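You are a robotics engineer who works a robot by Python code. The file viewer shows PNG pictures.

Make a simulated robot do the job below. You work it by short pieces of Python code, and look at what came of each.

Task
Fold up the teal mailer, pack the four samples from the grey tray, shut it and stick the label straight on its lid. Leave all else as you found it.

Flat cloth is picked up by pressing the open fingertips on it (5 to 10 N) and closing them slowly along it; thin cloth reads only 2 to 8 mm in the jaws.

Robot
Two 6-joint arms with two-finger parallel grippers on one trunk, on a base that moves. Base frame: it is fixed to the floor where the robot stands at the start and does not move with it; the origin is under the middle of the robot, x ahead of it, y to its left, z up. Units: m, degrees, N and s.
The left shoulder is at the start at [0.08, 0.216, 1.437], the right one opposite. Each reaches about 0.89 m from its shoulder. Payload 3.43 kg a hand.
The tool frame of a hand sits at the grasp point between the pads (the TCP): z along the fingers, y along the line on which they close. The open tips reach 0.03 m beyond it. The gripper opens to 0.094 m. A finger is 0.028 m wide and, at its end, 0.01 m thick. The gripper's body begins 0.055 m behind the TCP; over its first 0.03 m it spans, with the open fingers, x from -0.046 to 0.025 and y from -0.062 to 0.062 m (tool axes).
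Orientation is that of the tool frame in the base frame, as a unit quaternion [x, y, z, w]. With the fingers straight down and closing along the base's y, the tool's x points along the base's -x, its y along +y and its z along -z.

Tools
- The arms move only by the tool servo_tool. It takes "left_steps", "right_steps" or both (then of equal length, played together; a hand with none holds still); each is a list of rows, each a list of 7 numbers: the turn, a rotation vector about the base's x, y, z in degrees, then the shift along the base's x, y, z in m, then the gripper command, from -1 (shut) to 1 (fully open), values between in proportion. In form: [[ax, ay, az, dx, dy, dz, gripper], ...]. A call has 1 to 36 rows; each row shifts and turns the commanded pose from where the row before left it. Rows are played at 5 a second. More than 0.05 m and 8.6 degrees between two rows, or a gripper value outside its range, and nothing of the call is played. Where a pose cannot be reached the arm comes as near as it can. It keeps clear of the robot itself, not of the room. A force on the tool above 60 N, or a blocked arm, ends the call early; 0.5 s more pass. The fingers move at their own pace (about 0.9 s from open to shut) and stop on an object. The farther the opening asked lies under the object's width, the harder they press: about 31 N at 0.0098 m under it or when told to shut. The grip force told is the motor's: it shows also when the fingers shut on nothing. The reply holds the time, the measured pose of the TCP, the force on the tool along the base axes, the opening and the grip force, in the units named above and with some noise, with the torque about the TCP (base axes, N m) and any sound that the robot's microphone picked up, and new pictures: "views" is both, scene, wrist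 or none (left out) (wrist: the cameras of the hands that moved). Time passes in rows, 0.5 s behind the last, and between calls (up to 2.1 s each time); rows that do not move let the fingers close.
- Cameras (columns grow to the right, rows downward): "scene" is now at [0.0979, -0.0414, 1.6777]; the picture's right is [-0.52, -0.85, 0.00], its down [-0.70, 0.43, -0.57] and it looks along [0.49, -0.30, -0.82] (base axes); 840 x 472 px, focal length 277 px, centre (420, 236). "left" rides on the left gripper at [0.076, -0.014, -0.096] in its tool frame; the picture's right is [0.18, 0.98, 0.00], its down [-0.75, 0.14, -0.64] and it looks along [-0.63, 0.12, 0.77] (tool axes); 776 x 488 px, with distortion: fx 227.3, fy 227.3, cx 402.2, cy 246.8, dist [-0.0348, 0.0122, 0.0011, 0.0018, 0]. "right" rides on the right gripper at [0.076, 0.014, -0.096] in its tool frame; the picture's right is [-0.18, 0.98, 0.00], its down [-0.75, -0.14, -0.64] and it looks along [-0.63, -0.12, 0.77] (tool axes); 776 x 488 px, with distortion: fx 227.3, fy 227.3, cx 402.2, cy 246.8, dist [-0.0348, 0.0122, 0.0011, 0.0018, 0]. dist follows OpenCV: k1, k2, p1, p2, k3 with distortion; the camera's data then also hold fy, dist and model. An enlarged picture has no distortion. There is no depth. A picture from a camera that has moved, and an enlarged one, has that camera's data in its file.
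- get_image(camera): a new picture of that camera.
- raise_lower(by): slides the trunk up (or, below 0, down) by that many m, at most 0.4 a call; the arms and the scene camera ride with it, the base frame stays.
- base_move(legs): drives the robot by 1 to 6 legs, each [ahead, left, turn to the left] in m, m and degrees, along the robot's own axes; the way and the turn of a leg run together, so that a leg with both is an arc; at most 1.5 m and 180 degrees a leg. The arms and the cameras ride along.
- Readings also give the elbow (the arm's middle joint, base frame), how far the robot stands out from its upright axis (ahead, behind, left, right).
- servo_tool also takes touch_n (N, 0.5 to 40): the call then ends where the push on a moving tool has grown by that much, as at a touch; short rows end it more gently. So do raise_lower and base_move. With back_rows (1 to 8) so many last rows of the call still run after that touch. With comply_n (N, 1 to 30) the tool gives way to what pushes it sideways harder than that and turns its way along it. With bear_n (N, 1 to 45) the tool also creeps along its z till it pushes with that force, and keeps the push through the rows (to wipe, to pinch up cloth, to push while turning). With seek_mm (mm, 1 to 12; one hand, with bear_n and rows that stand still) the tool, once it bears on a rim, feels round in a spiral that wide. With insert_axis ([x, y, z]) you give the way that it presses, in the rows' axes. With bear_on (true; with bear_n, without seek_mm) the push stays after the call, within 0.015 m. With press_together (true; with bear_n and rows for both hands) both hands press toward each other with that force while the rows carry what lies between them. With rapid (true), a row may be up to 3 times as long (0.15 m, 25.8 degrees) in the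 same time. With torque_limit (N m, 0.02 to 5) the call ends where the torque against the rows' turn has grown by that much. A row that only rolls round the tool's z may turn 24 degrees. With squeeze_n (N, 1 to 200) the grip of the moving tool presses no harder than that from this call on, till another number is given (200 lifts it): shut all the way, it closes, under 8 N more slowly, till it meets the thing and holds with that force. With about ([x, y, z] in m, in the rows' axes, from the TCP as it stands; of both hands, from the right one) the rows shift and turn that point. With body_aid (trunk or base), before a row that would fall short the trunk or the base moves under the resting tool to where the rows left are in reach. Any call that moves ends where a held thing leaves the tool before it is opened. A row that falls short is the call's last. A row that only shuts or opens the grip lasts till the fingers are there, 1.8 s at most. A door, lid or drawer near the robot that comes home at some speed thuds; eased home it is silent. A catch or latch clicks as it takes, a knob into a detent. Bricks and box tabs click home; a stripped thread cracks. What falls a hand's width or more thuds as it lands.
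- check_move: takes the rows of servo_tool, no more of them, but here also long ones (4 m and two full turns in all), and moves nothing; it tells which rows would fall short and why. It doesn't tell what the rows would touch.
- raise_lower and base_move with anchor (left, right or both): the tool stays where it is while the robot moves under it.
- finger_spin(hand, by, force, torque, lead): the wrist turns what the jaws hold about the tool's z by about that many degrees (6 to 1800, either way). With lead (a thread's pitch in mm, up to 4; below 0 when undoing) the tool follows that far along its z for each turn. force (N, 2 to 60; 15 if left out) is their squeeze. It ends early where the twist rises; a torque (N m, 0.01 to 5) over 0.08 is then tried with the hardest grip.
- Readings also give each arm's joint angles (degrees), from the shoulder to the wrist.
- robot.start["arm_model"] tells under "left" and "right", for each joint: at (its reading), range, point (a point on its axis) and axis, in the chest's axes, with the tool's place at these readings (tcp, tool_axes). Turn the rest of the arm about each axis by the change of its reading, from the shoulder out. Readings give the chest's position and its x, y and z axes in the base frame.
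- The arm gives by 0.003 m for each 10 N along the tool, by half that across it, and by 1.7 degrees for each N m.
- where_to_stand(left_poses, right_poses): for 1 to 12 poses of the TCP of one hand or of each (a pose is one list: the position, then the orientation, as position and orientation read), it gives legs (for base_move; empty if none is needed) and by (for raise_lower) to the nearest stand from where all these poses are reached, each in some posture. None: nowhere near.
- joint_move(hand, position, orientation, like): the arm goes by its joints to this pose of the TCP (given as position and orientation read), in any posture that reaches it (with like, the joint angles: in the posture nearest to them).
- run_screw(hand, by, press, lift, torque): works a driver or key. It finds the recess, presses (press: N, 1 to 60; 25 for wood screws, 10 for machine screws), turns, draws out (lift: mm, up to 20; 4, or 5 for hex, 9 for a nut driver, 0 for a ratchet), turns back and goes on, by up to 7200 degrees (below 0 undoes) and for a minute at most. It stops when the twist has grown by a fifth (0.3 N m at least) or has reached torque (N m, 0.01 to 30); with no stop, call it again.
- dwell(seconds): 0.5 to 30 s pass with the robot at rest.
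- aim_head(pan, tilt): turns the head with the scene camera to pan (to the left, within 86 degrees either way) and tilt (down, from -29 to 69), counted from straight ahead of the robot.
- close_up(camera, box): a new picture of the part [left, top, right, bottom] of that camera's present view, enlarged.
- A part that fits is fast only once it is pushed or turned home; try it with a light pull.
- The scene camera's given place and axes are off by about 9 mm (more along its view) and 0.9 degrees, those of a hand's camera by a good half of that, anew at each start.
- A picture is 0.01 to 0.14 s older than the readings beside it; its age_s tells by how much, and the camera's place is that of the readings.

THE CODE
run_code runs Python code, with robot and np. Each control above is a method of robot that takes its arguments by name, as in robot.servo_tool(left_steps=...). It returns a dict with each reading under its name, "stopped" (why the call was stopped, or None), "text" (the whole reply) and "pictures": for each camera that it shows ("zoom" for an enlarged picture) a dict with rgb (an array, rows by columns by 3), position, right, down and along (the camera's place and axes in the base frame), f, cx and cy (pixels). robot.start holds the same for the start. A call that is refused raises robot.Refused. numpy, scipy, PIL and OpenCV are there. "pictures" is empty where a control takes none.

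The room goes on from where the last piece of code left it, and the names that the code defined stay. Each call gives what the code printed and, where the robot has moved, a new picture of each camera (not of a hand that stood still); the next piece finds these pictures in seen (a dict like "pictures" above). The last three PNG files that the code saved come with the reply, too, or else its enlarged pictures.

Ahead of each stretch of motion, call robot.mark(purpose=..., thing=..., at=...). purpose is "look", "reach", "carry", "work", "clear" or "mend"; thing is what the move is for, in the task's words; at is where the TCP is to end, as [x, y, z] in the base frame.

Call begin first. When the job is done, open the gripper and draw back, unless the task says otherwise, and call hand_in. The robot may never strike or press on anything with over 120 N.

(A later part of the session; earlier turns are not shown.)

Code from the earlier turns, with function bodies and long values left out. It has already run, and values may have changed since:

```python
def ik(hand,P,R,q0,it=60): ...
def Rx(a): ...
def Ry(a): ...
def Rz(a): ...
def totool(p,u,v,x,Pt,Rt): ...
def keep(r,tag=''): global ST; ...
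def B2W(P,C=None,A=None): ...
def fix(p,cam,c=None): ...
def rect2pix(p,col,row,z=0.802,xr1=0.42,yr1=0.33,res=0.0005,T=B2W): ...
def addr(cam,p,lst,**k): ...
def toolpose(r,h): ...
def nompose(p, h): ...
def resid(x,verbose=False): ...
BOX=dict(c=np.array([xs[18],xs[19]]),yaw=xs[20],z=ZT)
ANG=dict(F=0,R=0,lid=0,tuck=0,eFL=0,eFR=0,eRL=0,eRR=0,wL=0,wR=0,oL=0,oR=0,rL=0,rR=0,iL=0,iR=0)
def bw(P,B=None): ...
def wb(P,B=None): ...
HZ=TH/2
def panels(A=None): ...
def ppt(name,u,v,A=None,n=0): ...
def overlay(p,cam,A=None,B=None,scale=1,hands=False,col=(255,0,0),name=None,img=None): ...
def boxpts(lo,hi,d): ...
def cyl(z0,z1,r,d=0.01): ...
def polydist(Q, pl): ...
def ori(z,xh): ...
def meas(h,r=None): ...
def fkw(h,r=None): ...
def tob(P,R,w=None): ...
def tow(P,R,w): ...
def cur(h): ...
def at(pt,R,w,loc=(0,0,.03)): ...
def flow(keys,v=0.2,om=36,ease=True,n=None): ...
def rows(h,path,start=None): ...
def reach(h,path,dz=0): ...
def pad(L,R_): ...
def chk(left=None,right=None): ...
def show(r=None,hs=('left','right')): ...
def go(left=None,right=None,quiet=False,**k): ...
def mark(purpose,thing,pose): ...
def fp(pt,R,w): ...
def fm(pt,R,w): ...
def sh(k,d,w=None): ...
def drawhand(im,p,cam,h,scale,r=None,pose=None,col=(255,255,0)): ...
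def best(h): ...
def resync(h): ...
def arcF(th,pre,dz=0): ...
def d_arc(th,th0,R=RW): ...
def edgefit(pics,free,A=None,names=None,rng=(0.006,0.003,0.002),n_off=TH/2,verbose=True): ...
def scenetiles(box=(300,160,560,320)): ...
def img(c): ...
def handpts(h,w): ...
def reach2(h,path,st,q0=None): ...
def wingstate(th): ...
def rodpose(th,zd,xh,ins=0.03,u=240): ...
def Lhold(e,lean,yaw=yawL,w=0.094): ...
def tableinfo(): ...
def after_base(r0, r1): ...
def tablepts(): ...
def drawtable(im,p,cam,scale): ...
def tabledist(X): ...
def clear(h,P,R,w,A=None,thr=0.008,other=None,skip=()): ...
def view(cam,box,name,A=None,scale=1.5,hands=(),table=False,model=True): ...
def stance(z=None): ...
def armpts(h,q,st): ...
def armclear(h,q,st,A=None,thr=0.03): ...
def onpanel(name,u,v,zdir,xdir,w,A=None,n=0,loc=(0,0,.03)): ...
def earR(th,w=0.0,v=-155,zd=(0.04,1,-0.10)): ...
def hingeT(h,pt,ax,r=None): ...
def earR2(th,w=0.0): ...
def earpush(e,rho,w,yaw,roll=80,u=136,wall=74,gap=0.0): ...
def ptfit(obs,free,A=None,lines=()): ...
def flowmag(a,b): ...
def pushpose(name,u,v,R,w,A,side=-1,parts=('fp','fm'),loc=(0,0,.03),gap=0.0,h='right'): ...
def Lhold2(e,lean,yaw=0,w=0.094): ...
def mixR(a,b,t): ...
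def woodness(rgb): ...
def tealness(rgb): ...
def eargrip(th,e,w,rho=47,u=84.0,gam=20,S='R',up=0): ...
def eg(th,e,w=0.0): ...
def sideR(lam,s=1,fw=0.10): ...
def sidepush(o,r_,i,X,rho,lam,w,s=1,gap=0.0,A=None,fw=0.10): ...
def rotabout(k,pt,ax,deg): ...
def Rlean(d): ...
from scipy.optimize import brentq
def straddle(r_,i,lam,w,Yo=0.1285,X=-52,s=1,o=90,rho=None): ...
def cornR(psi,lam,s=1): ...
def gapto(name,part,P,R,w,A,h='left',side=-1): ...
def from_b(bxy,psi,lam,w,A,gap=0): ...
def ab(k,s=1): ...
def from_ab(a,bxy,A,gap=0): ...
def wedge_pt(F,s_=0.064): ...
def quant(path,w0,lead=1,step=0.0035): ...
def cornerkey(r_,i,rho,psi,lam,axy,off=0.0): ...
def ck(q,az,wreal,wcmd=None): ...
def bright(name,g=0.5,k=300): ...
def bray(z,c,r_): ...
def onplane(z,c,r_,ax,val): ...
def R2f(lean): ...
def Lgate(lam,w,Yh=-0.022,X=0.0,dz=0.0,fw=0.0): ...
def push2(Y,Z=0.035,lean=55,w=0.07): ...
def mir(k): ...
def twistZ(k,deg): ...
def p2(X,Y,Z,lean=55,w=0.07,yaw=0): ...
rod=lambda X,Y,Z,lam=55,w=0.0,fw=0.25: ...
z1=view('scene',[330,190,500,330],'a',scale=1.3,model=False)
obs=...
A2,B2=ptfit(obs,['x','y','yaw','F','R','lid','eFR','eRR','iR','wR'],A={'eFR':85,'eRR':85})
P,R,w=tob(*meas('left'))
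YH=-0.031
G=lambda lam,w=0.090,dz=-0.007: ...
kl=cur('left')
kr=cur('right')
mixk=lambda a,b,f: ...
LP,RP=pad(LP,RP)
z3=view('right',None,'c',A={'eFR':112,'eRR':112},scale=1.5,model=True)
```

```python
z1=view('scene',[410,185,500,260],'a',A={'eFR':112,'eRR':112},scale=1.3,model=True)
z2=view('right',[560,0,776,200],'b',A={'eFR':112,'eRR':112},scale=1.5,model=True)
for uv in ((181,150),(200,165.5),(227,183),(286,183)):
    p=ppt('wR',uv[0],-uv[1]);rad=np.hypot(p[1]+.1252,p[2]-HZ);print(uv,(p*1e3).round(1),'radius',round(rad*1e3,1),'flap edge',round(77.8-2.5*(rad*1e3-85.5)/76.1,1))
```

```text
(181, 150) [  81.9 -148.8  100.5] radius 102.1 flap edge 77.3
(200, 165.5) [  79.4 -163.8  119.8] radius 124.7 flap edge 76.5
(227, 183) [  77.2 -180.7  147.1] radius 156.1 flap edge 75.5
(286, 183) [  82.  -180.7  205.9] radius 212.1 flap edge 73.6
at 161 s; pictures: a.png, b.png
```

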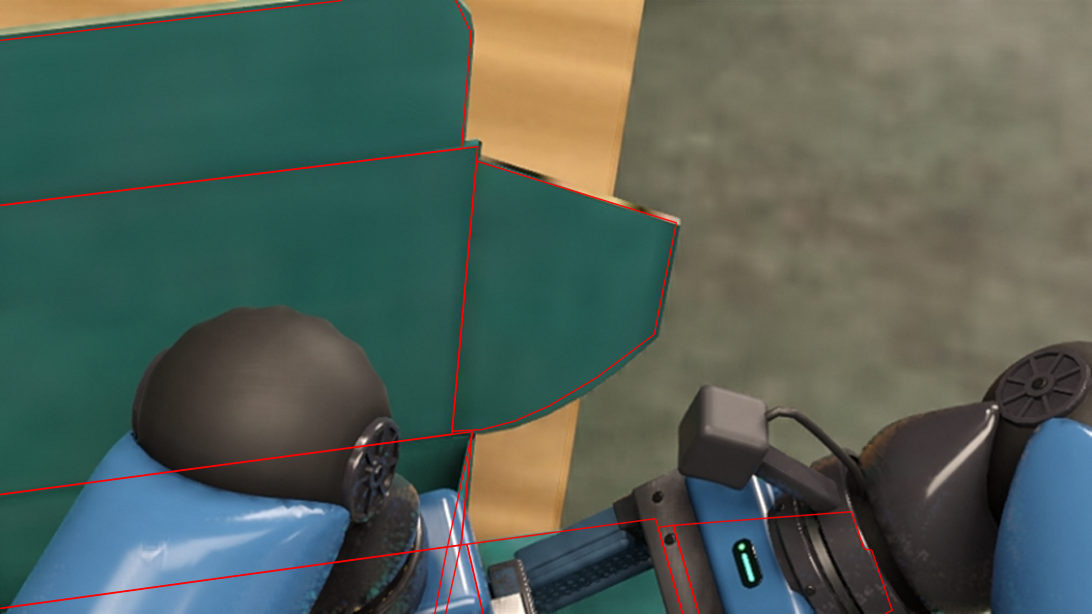

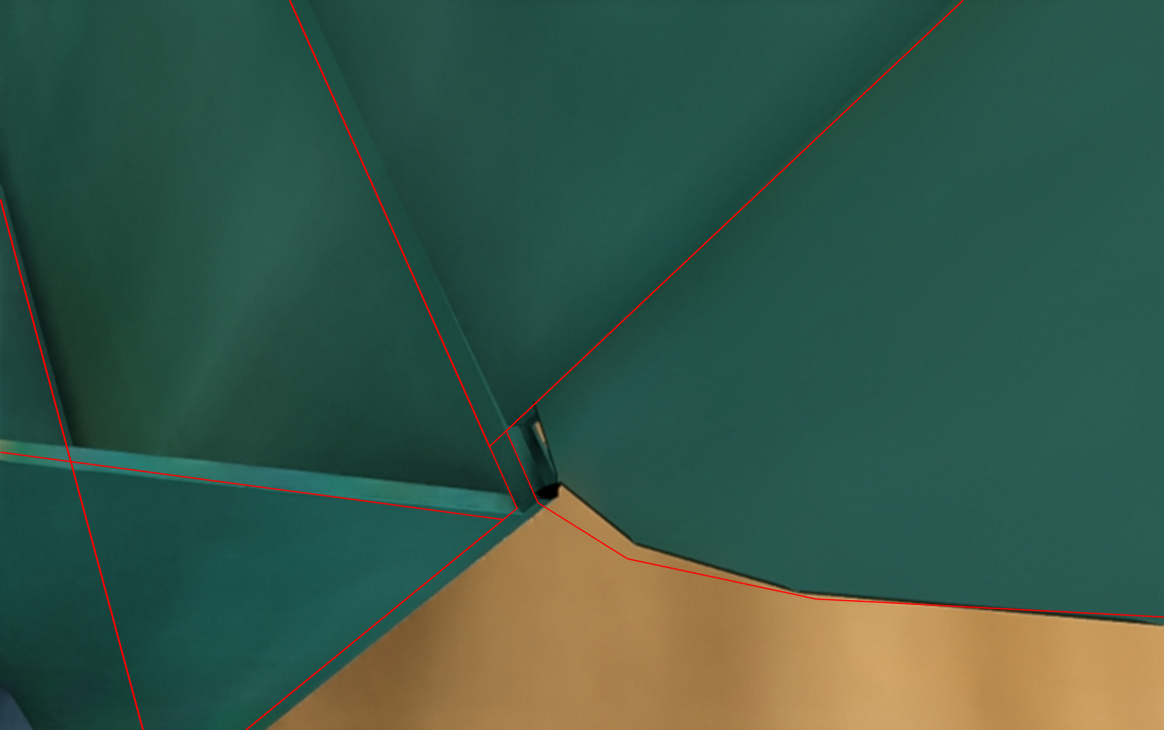

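```python
KW=[cur('right'),p2(0,-0.140,0.024),p2(0,-0.170,0.036),p2(0.004,-0.184,0.080),p2(0.012,-0.178,0.130),p2(0.030,-0.177,0.137),p2(0.077,-0.177,0.137)]
PW=flow(KW[:6],v=0.15)+flow(KW[5:],v=0.06)
ke=rod(-0.010,-0.312,0.0)
KW2=[KW[-1],p2(0.050,-0.184,0.137),at([0.025,-0.23,0.125],mixR(KW[-1][1],ke[1],0.25),0.05),at([-0.005,-0.305,0.05],mixR(KW[-1][1],ke[1],0.8),0.01),ke]
PW2=flow(KW2,v=0.15,om=40)
Ag={**ANG,'eFR':95,'eRR':95}
print([(i,c) for i,k in enumerate(PW+PW2) for c in [clear('right',*k,A=Ag,thr=0.006,other=cur('left'))] if c])
chk(right=PW+PW2)
mark('work','right wing of the lid',PW[-1])
r=go(right=PW,quiet=True)
show()
z1=view('scene',[330,170,520,320],'a',A=Ag,scale=1.3,model=True)
if not r['stopped']:
    mark('reach','right side wall of the mailer',PW2[-1])
    r=go(right=PW2)
z2=view('scene',[330,170,520,320],'b',A=Ag,scale=1.3,model=True,hands=('right',))
z3=view('right',None,'c',A=Ag,scale=1.5,model=True)
```

```text
[(0, {'fp-eRR': 1.7, 'fm-eFR': 1.7, 'hands': 21}), (1, {'hands': 27}), (6, {'fp-wR': 1.3}), (7, {'fp-wR': -1.2}), (8, {'fp-wR': 0.8}), (13, {'fp-wR': 0.2})]
R 27 {'bad': [], 'lo': array([   9.,   17.,   41.,   49., -112.,  -41.]), 'hi': array([ 32.,  31.,  77.,  55., -96.,  83.]), 'step': np.float64(12.0)}
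every row is in reach
left tcp [ -0.4 -77.5  43. ] tip [ -0.1 -84.3  13.8] err [ 0.1 -0.4  7.2] [ 0.8 -0.4  0.5] w 0.0893 fg 0.1 F [ 0.6  0.5 15. ] M [0.72 0.08 0.07]
right tcp [  75.9 -201.9  153.7] tip [  75.8 -177.4  136.4] err [-1.1 -0.3 -0.5] [-0.2  0.   0.2] w 0.0693 fg 0.0 F [-2.4  1.2 -0.2] M [-0.03  0.02  0.05]
t 163.8 chest z 1.3917 stopped: None ["right joints allow a turn about the tool's z of: [90.0, -250.0]", 'stops so far: 1, the hardest at 82 N']
left tcp [ -0.4 -77.6  43. ] tip [ -0.1 -84.4  13.8] err [ 0.1 -0.5  7.2] [ 0.8 -0.4  0.5] w 0.0894 fg 0.0 F [-1.4 -0.7 15.8] M [0.74 0.05 0.06]
right tcp [ -18.  -336.5   17.1] tip [ -10.8 -312.7    0.4] err [-0.8 -0.7  0.4] [-0.2 -0.1  0.1] w 0.0 fg 23.2 F [ 0.2 -0.5 -0.2] M [-0.01 -0.    0.04]
t 167.3 chest z 1.3917 stopped: None ["right joints allow a turn about the tool's z of: [210.0, -130.0]", 'stops so far: 1, the hardest at 82 N']
at 167 s; pictures: scene, right, a.png, b.png, c.png
```

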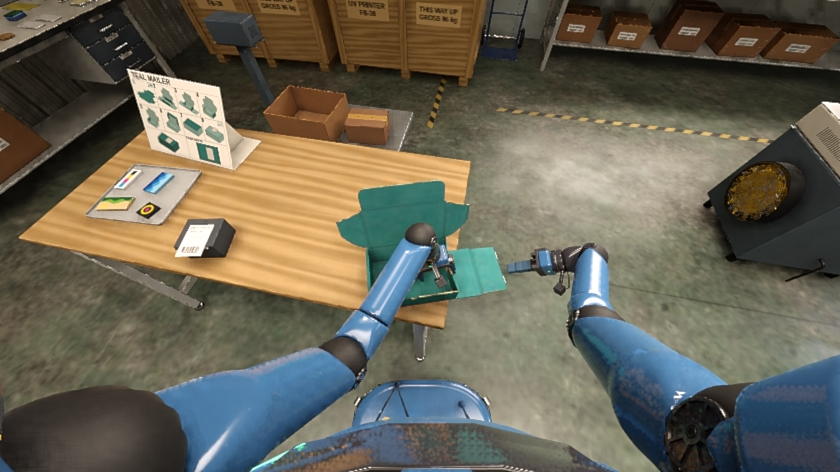

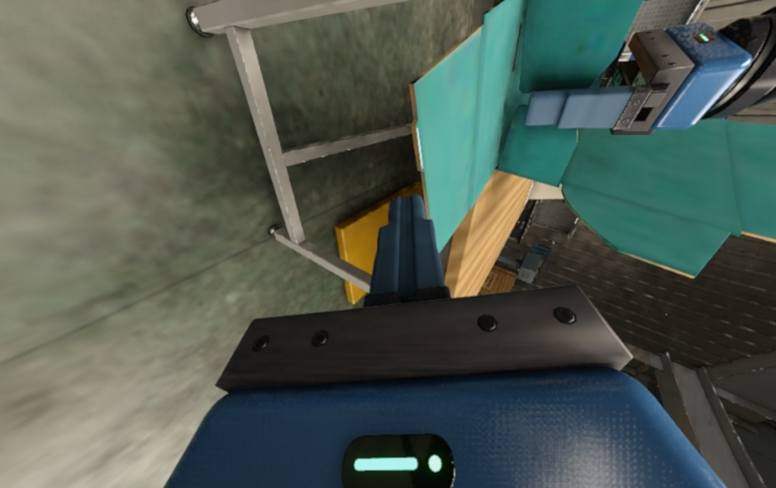

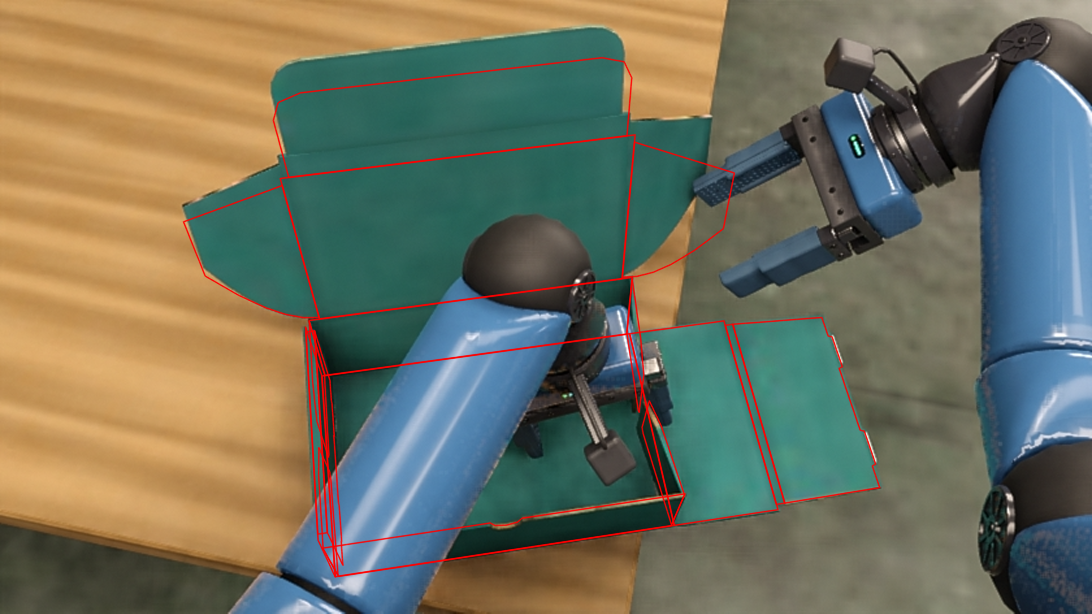

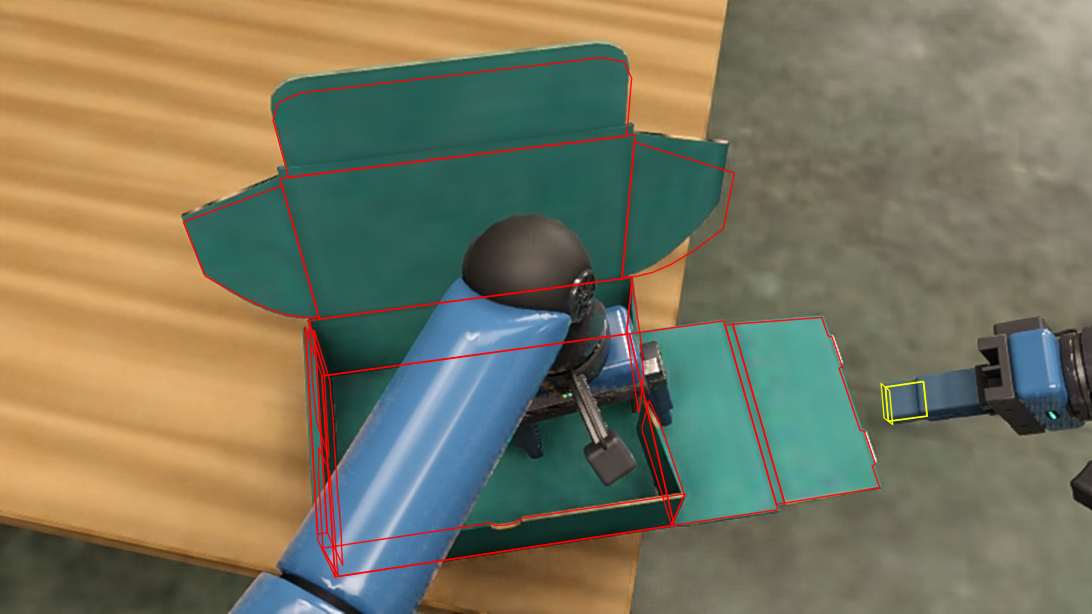

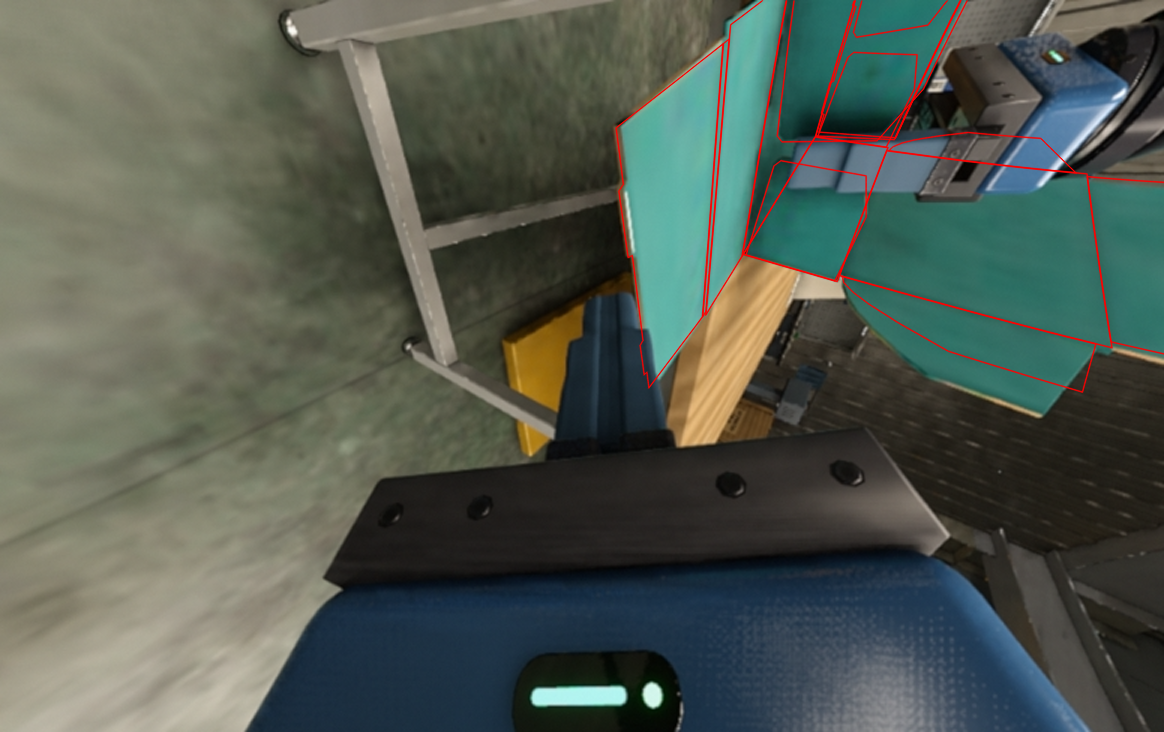

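```python
ANG.update({'wR':-6,'lid':-3,'eFR':94,'eRR':94,'iR':-2})
XR=-0.010
tips=[(0.306,-0.022),(0.290,-0.035),(0.274,-0.034),(0.274,-0.009),(0.272,0.015),(0.262,0.045),(0.249,0.068),(0.235,0.088)]
KR=[cur('right')]+[rod(XR,-y,z) for y,z in tips]
KS=[]
for o,r_,i,rho,lam,w in [(48,3,3,60,51,0.012),(58,4,4,57,48,0.028),(68,5,5,55,45,0.044),(78,6,6,55,41,0.058),(89,7,7,55,38,0.064)]:
    k,Ak=sidepush(o,r_,i,-10,rho,lam,w,s=-1,fw=0.25 if o<75 else 0.18);KS.append(k)
    print(o,np.round((k[0]+k[1][:,2]*.03)*1e3),[np.round(x*1e3) for x in ab(k,-1)],clear('right',*k,A=Ak,thr=0.005,other=G(46,0.09,0)), clear('left',*G(14,0.09,0),A=Ak,thr=0.006,skip=('base',)))
PR1=flow(KR+KS[:2],v=0.11)
PR2=flow(KS[1:],v=0.035,om=10)
PL2=[G(l) for l in (18,25,32,39,44,46)]
wseq=[0.090,0.080,0.070,0.060,0.050,0.040,0.030,0.020,0.010,0.0]
PL3=[G(46,w,-0.007) for w in wseq[1:]]+[G(46,0,-0.0075)]
print(len(PR1),len(PR2),len(PL2+PL3))
for lam in (40,46): print(lam,clear('left',*G(lam,0.0,0),thr=0.02,skip=('base',)))
chk(right=PR1+PR2); print(reach('left',PL2+PL3))
```

```text
48 [ -10. -230.  101.] [array([ -10., -234.,   96.]), array([ -10., -226.,  106.])] {'fp-iR': -0.0} {'fp-table': 2.4, 'fm-eFR': -1.0, 'fm-eRR': -0.9}
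58 [ -10. -213.  109.] [array([ -10., -222.,   99.]), array([ -10., -203.,  119.])] {'fp-iR': -0.0} {'fp-table': 2.4, 'fm-eFR': -1.0, 'fm-eRR': -0.9, 'fm-oR': 2.9}
68 [ -10. -194.  114.] [array([ -10., -210.,   98.]), array([ -10., -179.,  129.])] {'fp-iR': -0.0} {'fp-table': 2.4, 'fm-eFR': -1.0, 'fm-eRR': -0.9, 'fm-oR': -0.9}
78 [ -10. -175.  118.] [array([ -10., -196.,   99.]), array([ -10., -153.,  137.])] {'fp-iR': 0.0} {'fp-table': 2.4, 'fm-eFR': -1.0, 'fm-eRR': -0.9, 'fm-oR': -1.2}
89 [ -10. -149.  119.] [array([ -10., -174.,   99.]), array([ -10., -124.,  139.])] {'fp-iR': -0.0} {'fp-table': 2.4, 'fm-eFR': -1.0, 'fm-eRR': -0.9, 'fm-oR': -1.2, 'fm-rR': -1.1, 'fm-iR': -0.7, 'body-iR': -0.3}
12 12 16
40 {'fp-table': 2.4, 'fm-table': 8.8, 'cam-F': 17.0}
46 {'fp-table': 2.4, 'fm-table': 9.6, 'body-eFL': 19.1, 'body-eRL': 19.1, 'body-rL': 15.4, 'body-iL': 15.1, 'cam-F': 9.2}
R 24 {'bad': [], 'lo': array([   7.,    6.,   28.,   41., -105.,  -48.]), 'hi': array([ 32.,  31., 102.,  55., -89.,  -0.]), 'step': np.float64(10.0)}
every row is in reach
{'bad': [], 'lo': array([-26.,   4.,  80.,  15., -84.,   8.]), 'hi': array([ -8.,  13.,  86.,  46., -74.,  34.]), 'step': np.float64(8.0)}
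at 167 s; pictures: scene
```

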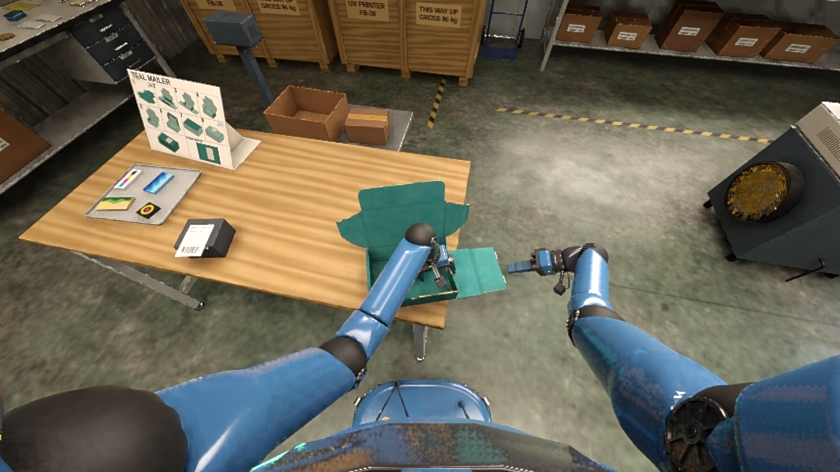

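```python
k55,_=sidepush(55,4,4,-10,58,49,0.024,s=-1,fw=0.25)
PR1=flow(KR+[KS[0],k55],v=0.10)
PR2=flow([k55]+KS[2:],n=16)
PL2=[G(l) for l in (19,26,33,39,43,45)]
PL3=[G(45,w,-0.0075) for w in wseq[1:]]+[G(45,0,-0.008)]
PRq=quant(PR1+PR2,0.0,lead=0)
mark('work','right side wall of the mailer',PR2[-1])
r=go([cur('left')]*len(PR1)+PL2+PL3,PRq)
A={**ANG,'oR':89,'rR':7,'iR':7,'eFR':90,'eRR':90}
z1=view('scene',[330,170,520,320],'a',A=A,scale=1.3,model=True)
z2=view('left',None,'b',A=A,scale=1.5,model=True)
z3=view('right',None,'c',A=A,scale=1.5,model=True)
```

```text
left tcp [ -1.5 -20.3  28.3] tip [ -1.2 -41.7   7.3] err [-1.  -3.4  5.6] [-0.5 -0.4  0.4] w 0.0002 fg 23.9 F [-1.7 -5.  13.4] M [-0.35  0.02 -0.03]
right tcp [ -16.4 -168.8  141.2] tip [ -11.  -150.6  117.9] err [-1.1 -1.8 -0.9] [-0.  -0.2  0. ] w 0.0645 fg 0.1 F [-0.2 -1.3  1.5] M [ 0.02  0.03 -0.02]
t 173.6 chest z 1.3922 stopped: None ["left joints allow a turn about the tool's z of: [180.0, -160.0]", "right joints allow a turn about the tool's z of: [170.0, -170.0]", 'stops so far: 1, the hardest at 82 N']
at 174 s; pictures: scene, right, left, a.png, b.png, c.png
```

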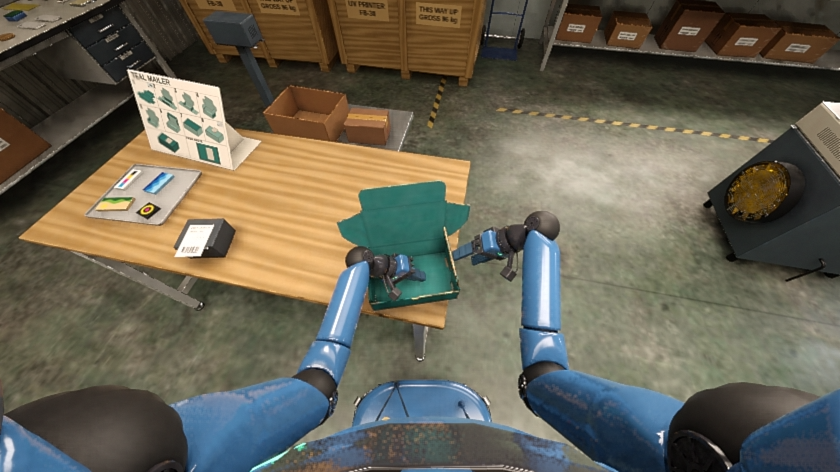

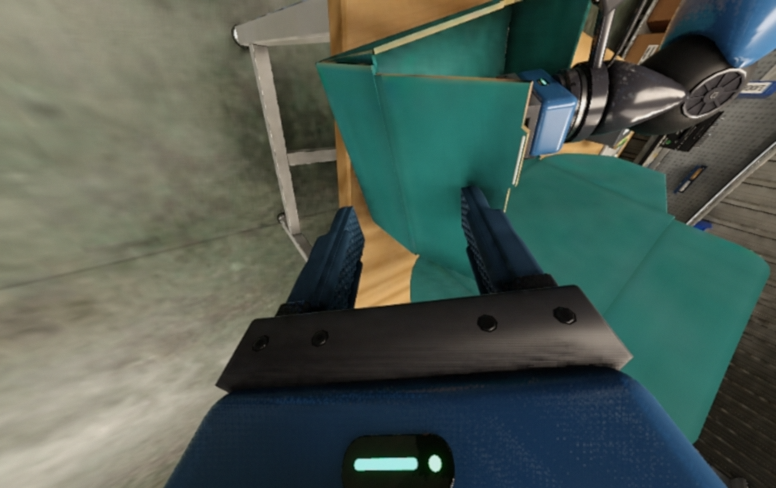

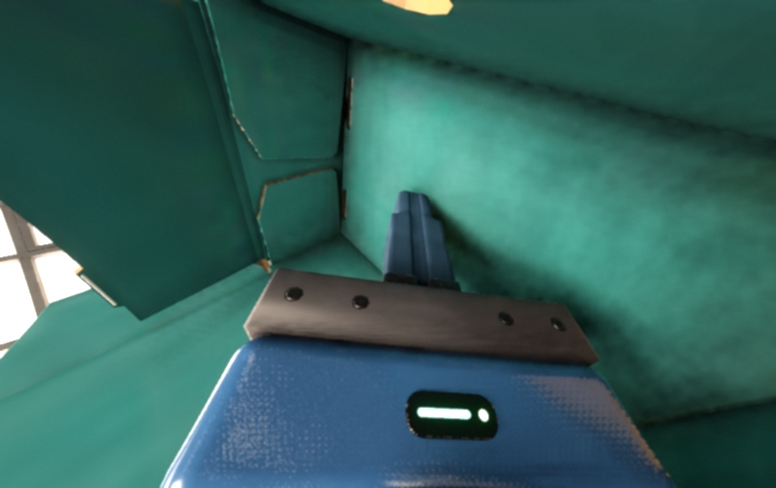

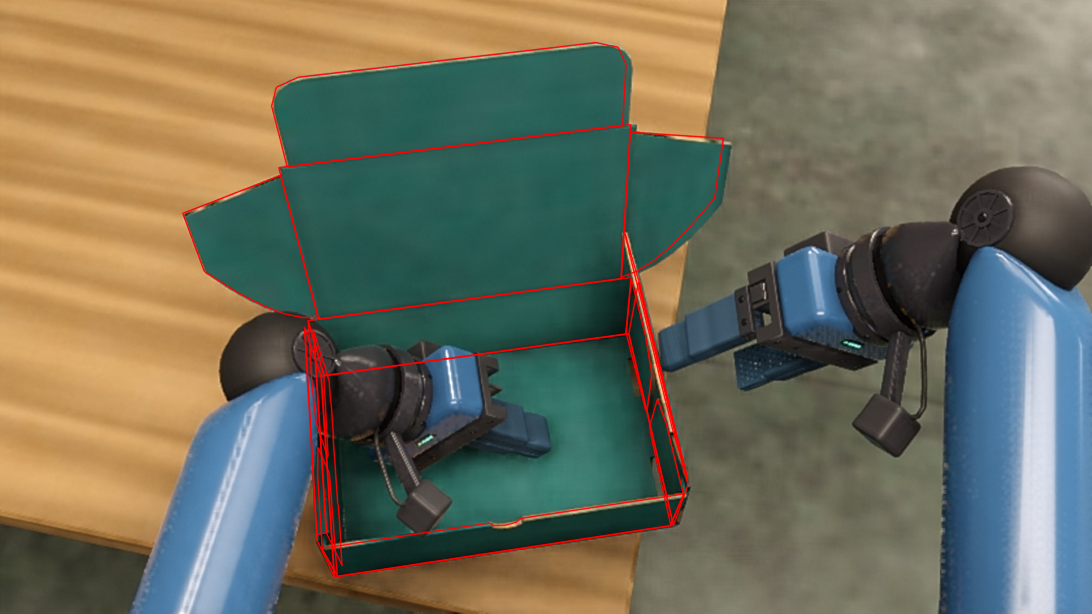

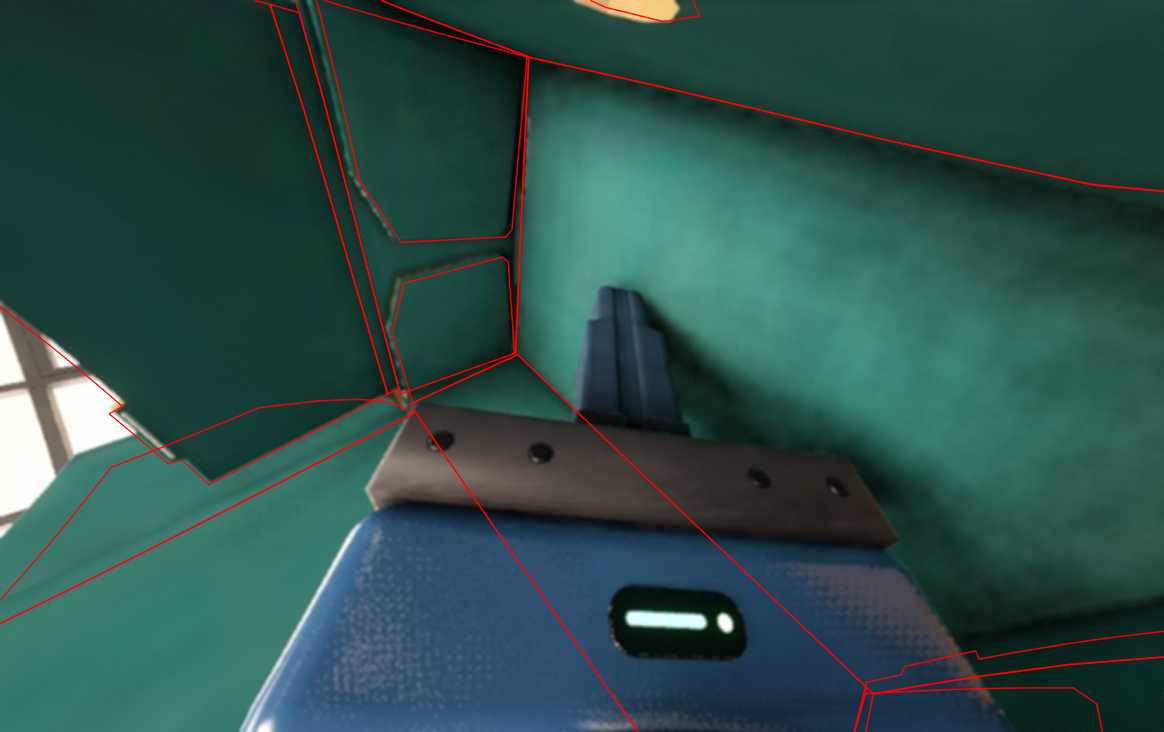

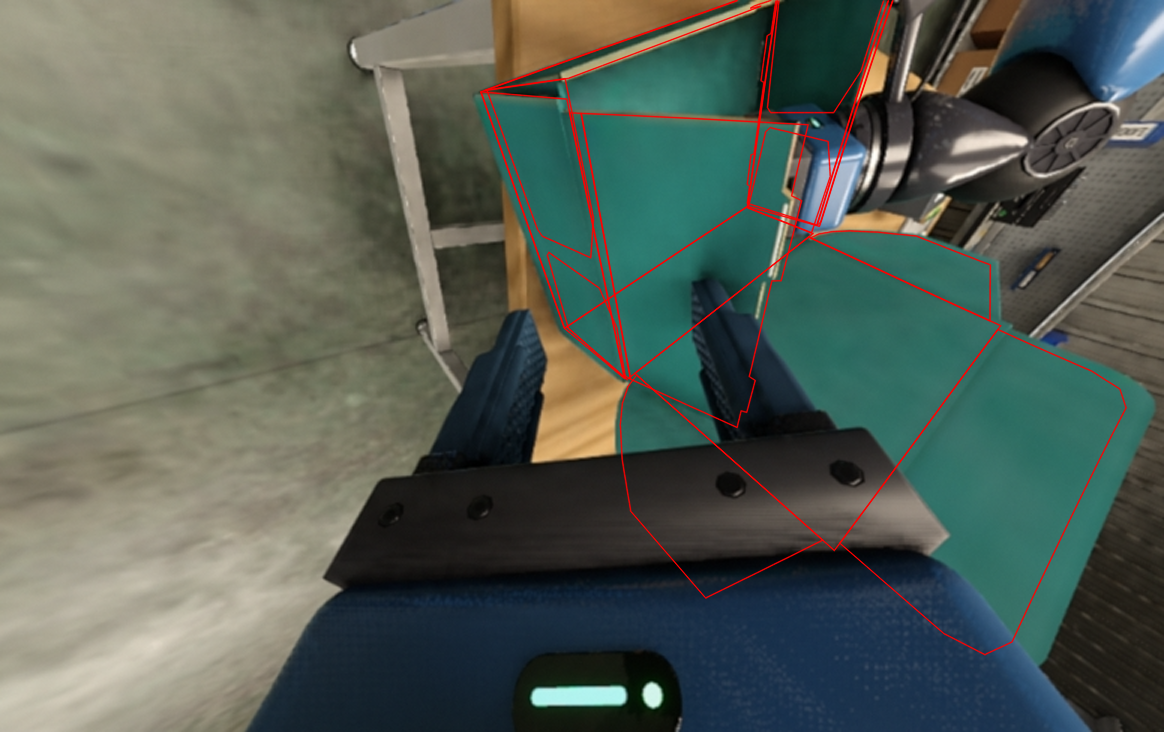

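```python
kL_w=tow(*cur('left'))
obs=[(z3,477,93,'oR',-82,-125.2),(z3,560,98,'oR',-82,-204.3),(z3,798,125,'iR',-75.3,-286.8),(z3,562,75,'F',-159.1,-122.8),(z3,563,331,'oR',82,-125.2),(z2,210,482,'iR',75.3,-286.8),(z2,398,277,'eRR',141.5,-199.9),(z2,395,238,'eFR',-141.5,-199.9),(z2,513,353,'base',82,-122.8),(z2,527,60,'base',-82,-122.8),
(z1,184,213,'wL',286,183),(z1,731,143,'wR',286,-183),(z1,626,233,'iR',75.3,-286.8),(z1,493,525,'F',-159.1,10.8)]
A2,B2=ptfit(obs,['x','y','yaw','F','R','lid','oR','iR','wR'],A=A)
ANG.update(A2);BOX.update(B2)
def strad(r_,i,rho,lam,Yo=0.129,w=None,fw=0.1,X=-10):
    mk=lambda w:sidepush(90,r_,i,X,rho,lam,w,s=-1,fw=fw)
    if w is None: w=brentq(lambda w:-ab(mk(w)[0],-1)[0][1]-Yo,0.005,0.094)
    return mk(w)
KB=[]
for r_,i,rho,lam,w,fw in [(17,15,56,38,.066,.16),(28,20,57,38,.066,.14),(39,25,58,34,None,.12),(48,30,59,27,None,.1),(56,34,60,20,None,.08),(66,39,61,12,None,.06),(76,44,62,6,None,.04),(86,49,63,2,None,.02),(94,56,64,0,None,0),(94,68,65,0,None,0),(84,87,66,0,None,0)]:
    k,Ak=strad(r_,i,rho,lam,w=w,fw=fw);KB.append(k)
    print(r_+i,[np.round(x*1e3,1) for x in ab(k,-1)],round(k[2],4),clear('right',*k,A=Ak,thr=0.004,other=cur('left')),clear('left',*cur('left'),A=Ak,thr=0.01,skip=('base',)))
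```

```text
{'x': -0.0, 'y': -2.6, 'yaw': 0.0, 'F': 85.1, 'R': 84.9, 'lid': -3.1, 'oR': 88.7, 'iR': 8.6, 'wR': -1.0} res [0.6 1.  1.2 0.5 1.6 0.3 2.1 0.3 1.6 1.1 1.4 1.  0.3 0.5]
32 [array([ -10. , -153.8,   92.8]), array([ -10. , -101.8,  133.5])] 0.066 {'fp-iR': -0.0} {'fp-table': -5.6, 'fm-table': 1.5, 'cam-F': 2.6}
48 [array([ -10. , -138.1,   83. ]), array([-10. , -86.1, 123.6])] 0.066 {'fp-iR': 0.0} {'fp-table': -5.6, 'fm-table': 1.5, 'cam-F': 2.6}
64 [array([ -10. , -129. ,   74.5]), array([-10. , -74.7, 111.1])] 0.0654 {'fp-iR': -0.0, 'fm-oR': 1.7} {'fp-table': -5.6, 'fm-table': 1.5, 'cam-F': 2.6}
78 [array([ -10. , -129. ,   67.2]), array([-10. , -68. ,  98.3])] 0.0685 {'fp-iR': -0.0, 'fm-oR': 2.0} {'fp-table': -5.6, 'fm-table': 1.5, 'cam-F': 2.6}
90 [array([ -10. , -129. ,   62.7]), array([-10. , -64.6,  86.1])] 0.0685 {'fp-iR': 0.0, 'fm-oR': 2.2} {'fp-table': -5.6, 'fm-table': 1.5, 'cam-F': 2.6}
105 [array([ -10. , -129. ,   56.4]), array([-10. , -64.2,  70.1])] 0.0662 {'fp-iR': 0.0, 'fm-oR': 2.4} {'fp-table': -5.6, 'fm-table': 1.5, 'cam-F': 2.6}
120 [array([ -10. , -129. ,   47.9]), array([-10. , -68. ,  54.3])] 0.0614 {'fp-iR': -0.0, 'fm-oR': 2.5} {'fp-table': -5.6, 'fm-table': 1.5, 'cam-F': 2.6}
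135 [array([ -10. , -129. ,   37.7]), array([-10. , -75.7,  39.6])] 0.0533 {'fp-iR': -0.0, 'fm-oR': 2.6} {'fp-table': -5.6, 'fm-table': 1.5, 'cam-F': 2.6}
150 [array([ -10. , -129. ,   27.2]), array([-10. , -87. ,  27.2])] 0.042 {'fp-iR': 0.0, 'fm-oR': 2.6, 'fm-rR': 3.7, 'hands': 29} {'fp-table': -5.6, 'fm-table': 1.5, 'cam-F': 2.6}
162 [array([ -10. , -129. ,   19.9]), array([-10. , -98.1,  19.9])] 0.0309 {'fp-iR': 0.0, 'fm-oR': 2.6, 'fm-rR': 3.8} {'fp-table': -5.6, 'fm-table': 1.5, 'cam-F': 2.6}
171 [array([ -10. , -129. ,   16.7]), array([ -10. , -107.4,   16.7])] 0.0216 {'fp-iR': 0.0, 'fm-oR': 2.6, 'fm-rR': 3.7} {'fp-table': -5.6, 'fm-table': 1.5, 'cam-F': 2.6}
at 174 s; pictures: none, as the robot has not moved
```

```python
R0r=sideR(0,-1,0)
fin=[at([-0.010,-0.1205,0.017],R0r,0.016),at([-0.010,-0.1220,0.0175],R0r,0.010),at([-0.010,-0.1222,0.0175],R0r,0.004),at([-0.010,-0.1222,0.0175],R0r,0.004)]
P1=flow([cur('right')]+KB[:7],v=0.055,om=24)
P2=flow(KB[6:],n=9)
PR=quant(P1+P2,cur('right')[2],lead=0)+fin
PR=[sh(k,[0.001,0.001,0]) for k in PR]
print([round(k[2],4) for k in PR]);chk(right=PR)
mark('work','right inner wall of the mailer',PR[-1])
r=go(right=PR)
A={**ANG,'oR':90,'rR':88,'iR':92}
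z2=view('left',[150,0,500,330],'b',A=A,scale=1.5,model=False);bright('b',0.6,290)
z3=view('right',None,'c',A=A,scale=1.5,model=True)
```

```text
[0.064, 0.064, 0.064, 0.064, 0.064, 0.064, 0.0677, 0.0677, 0.0677, 0.0677, 0.0677, 0.0633, 0.0633, 0.0633, 0.0562, 0.0517, 0.0461, 0.0405, 0.035, 0.0295, 0.0216, 0.0216, 0.016, 0.01, 0.004, 0.004]
R 26 {'bad': [], 'lo': array([ -19.,    6.,   87.,   -0., -103.,    0.]), 'hi': array([  6.,  11., 102.,  40., -98.,  11.]), 'step': np.float64(5.0)}
every row is in reach
left tcp [ -0.9 -15.   29.3] tip [ -0.6 -36.4   8.3] err [-0.4 -0.7  6.6] [-0.5 -0.5  0.4] w 0.0002 fg 24.2 F [ 0.6 -2.4 11.7] M [-0.23 -0.06  0.02]
right tcp [ -10.3 -119.6   53.4] tip [ -10.2 -119.3   23.4] err [-1.3  1.6  5.9] [ 0.6 -0.1 -0.1] w 0.0152 fg 27.2 F [-1.7  2.5 12.8] M [ 0.4  -0.11 -0.15]
t 179.1 chest z 1.391 stopped: None ["right joints allow a turn about the tool's z of: [160.0, -180.0]", 'stops so far: 1, the hardest at 82 N']
at 179 s; pictures: scene, right, b.png, c.png
```

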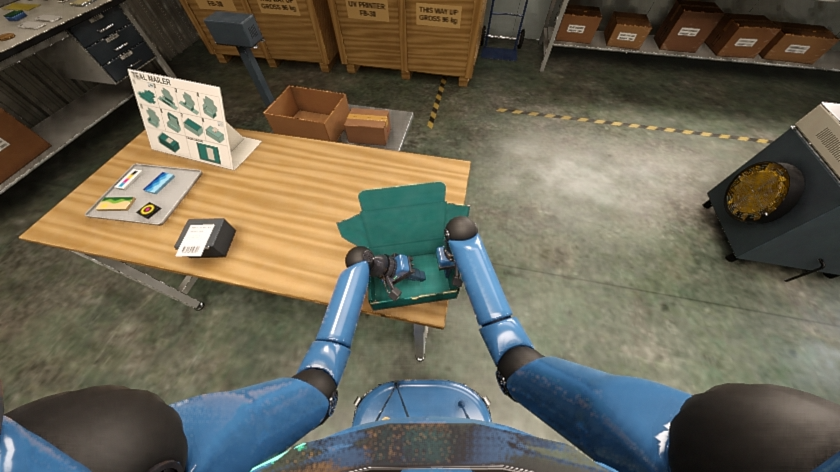

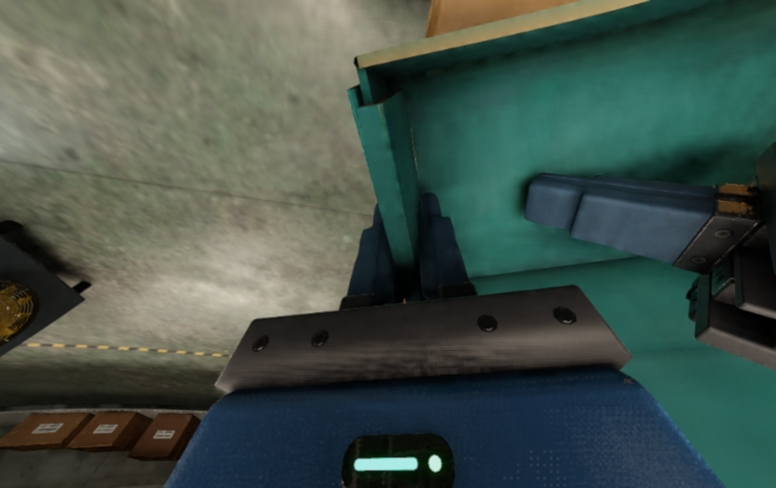

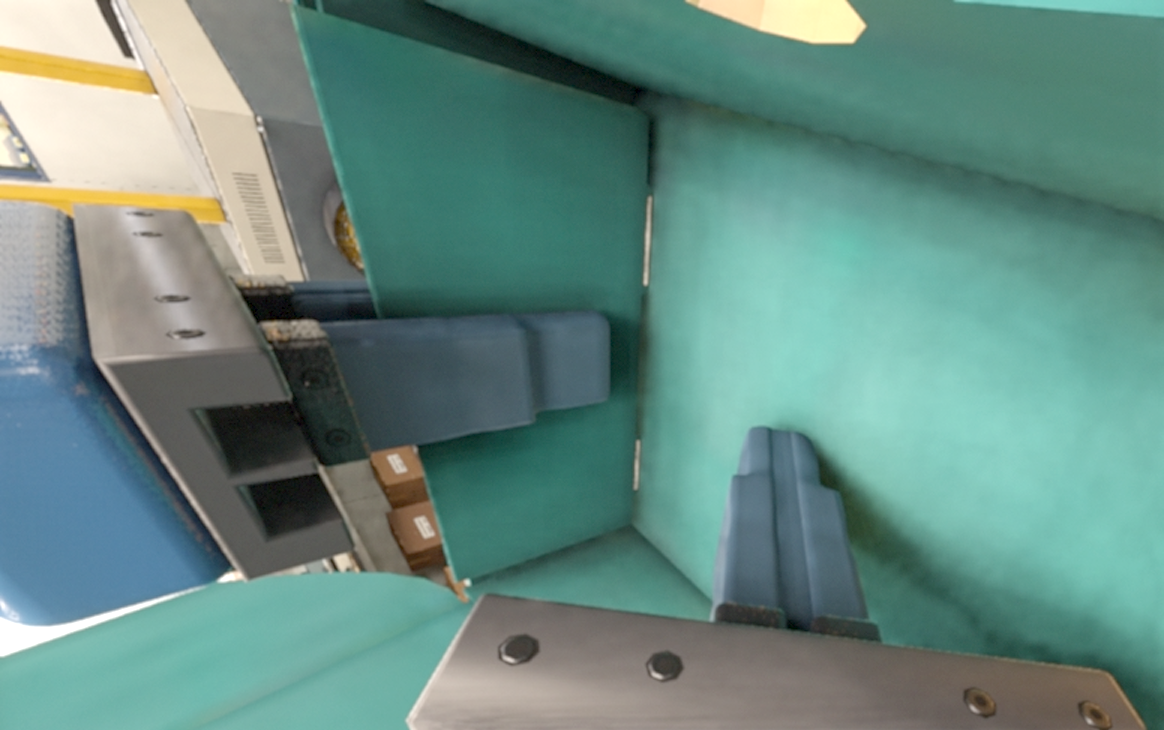

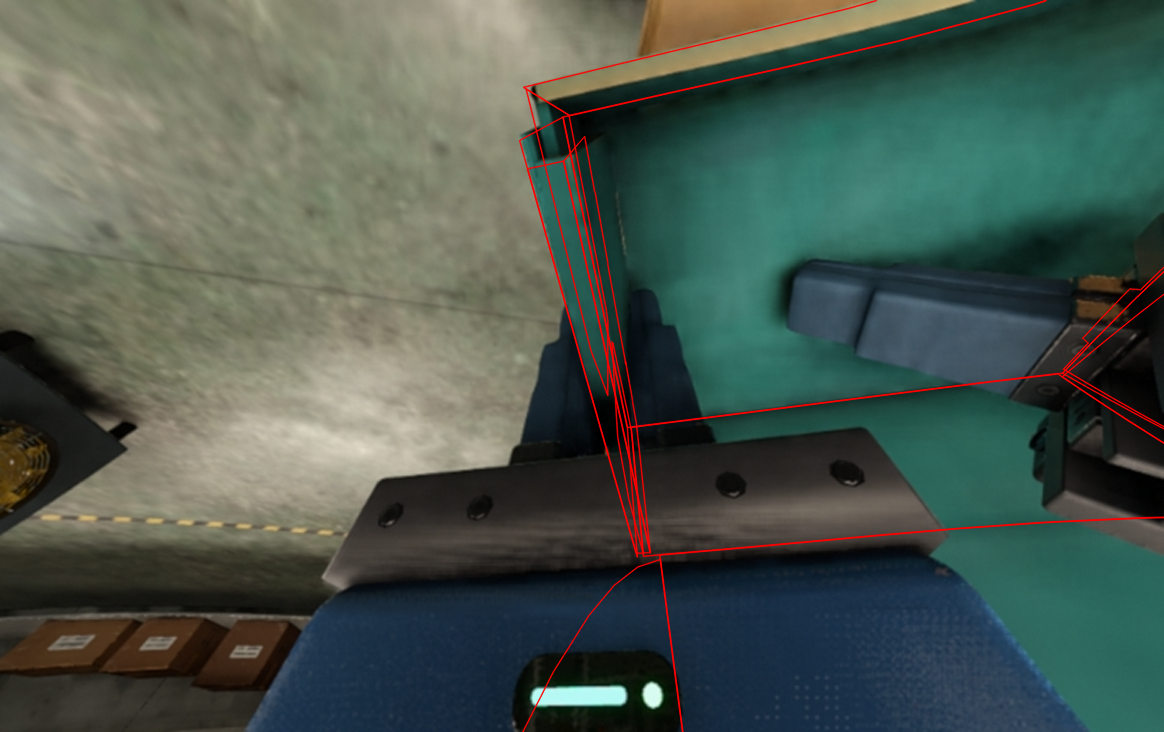

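```python
Rt=lambda l:sideR(l,-1,0)
PR=[at([-0.009,-0.1205,0.0215],Rt(-1),0.004),at([-0.009,-0.1215,0.0255],Rt(-2.5),0.0),at([-0.009,-0.1230,0.0265],Rt(-4),0.0),at([-0.009,-0.1235,0.0265],Rt(-4.5),0.0),at([-0.009,-0.1235,0.0265],Rt(-4.5),0.0)]
r=go(right=PR)
z2=view('left',[280,30,420,280],'b',A=A,scale=1.5,model=False);bright('b',0.6,290)
z3=view('right',[330,40,480,280],'c',A=A,scale=1.5,model=False);bright('c',0.6,290)
```

```text
left tcp [ -0.8 -14.8  29.6] tip [ -0.6 -36.2   8.6] err [-0.3 -0.5  6.9] [-0.5 -0.1  0.4] w 0.0002 fg 24.2 F [-1.8 -0.  16.4] M [-0.24  0.09  0.  ]
right tcp [ -10.4 -121.6   54.5] tip [ -10.4 -123.2   24.5] err [-1.4 -0.5 -1.9] [ 1.4 -0.  -0.2] w 0.0144 fg 31.0 F [ 1.4  0.4 -6.7] M [ 0.91  0.14 -0.03]
t 180.6 chest z 1.3904 stopped: None ["right joints allow a turn about the tool's z of: [160.0, -180.0]", 'stops so far: 1, the hardest at 82 N']
at 181 s; pictures: scene, right, b.png, c.png
```

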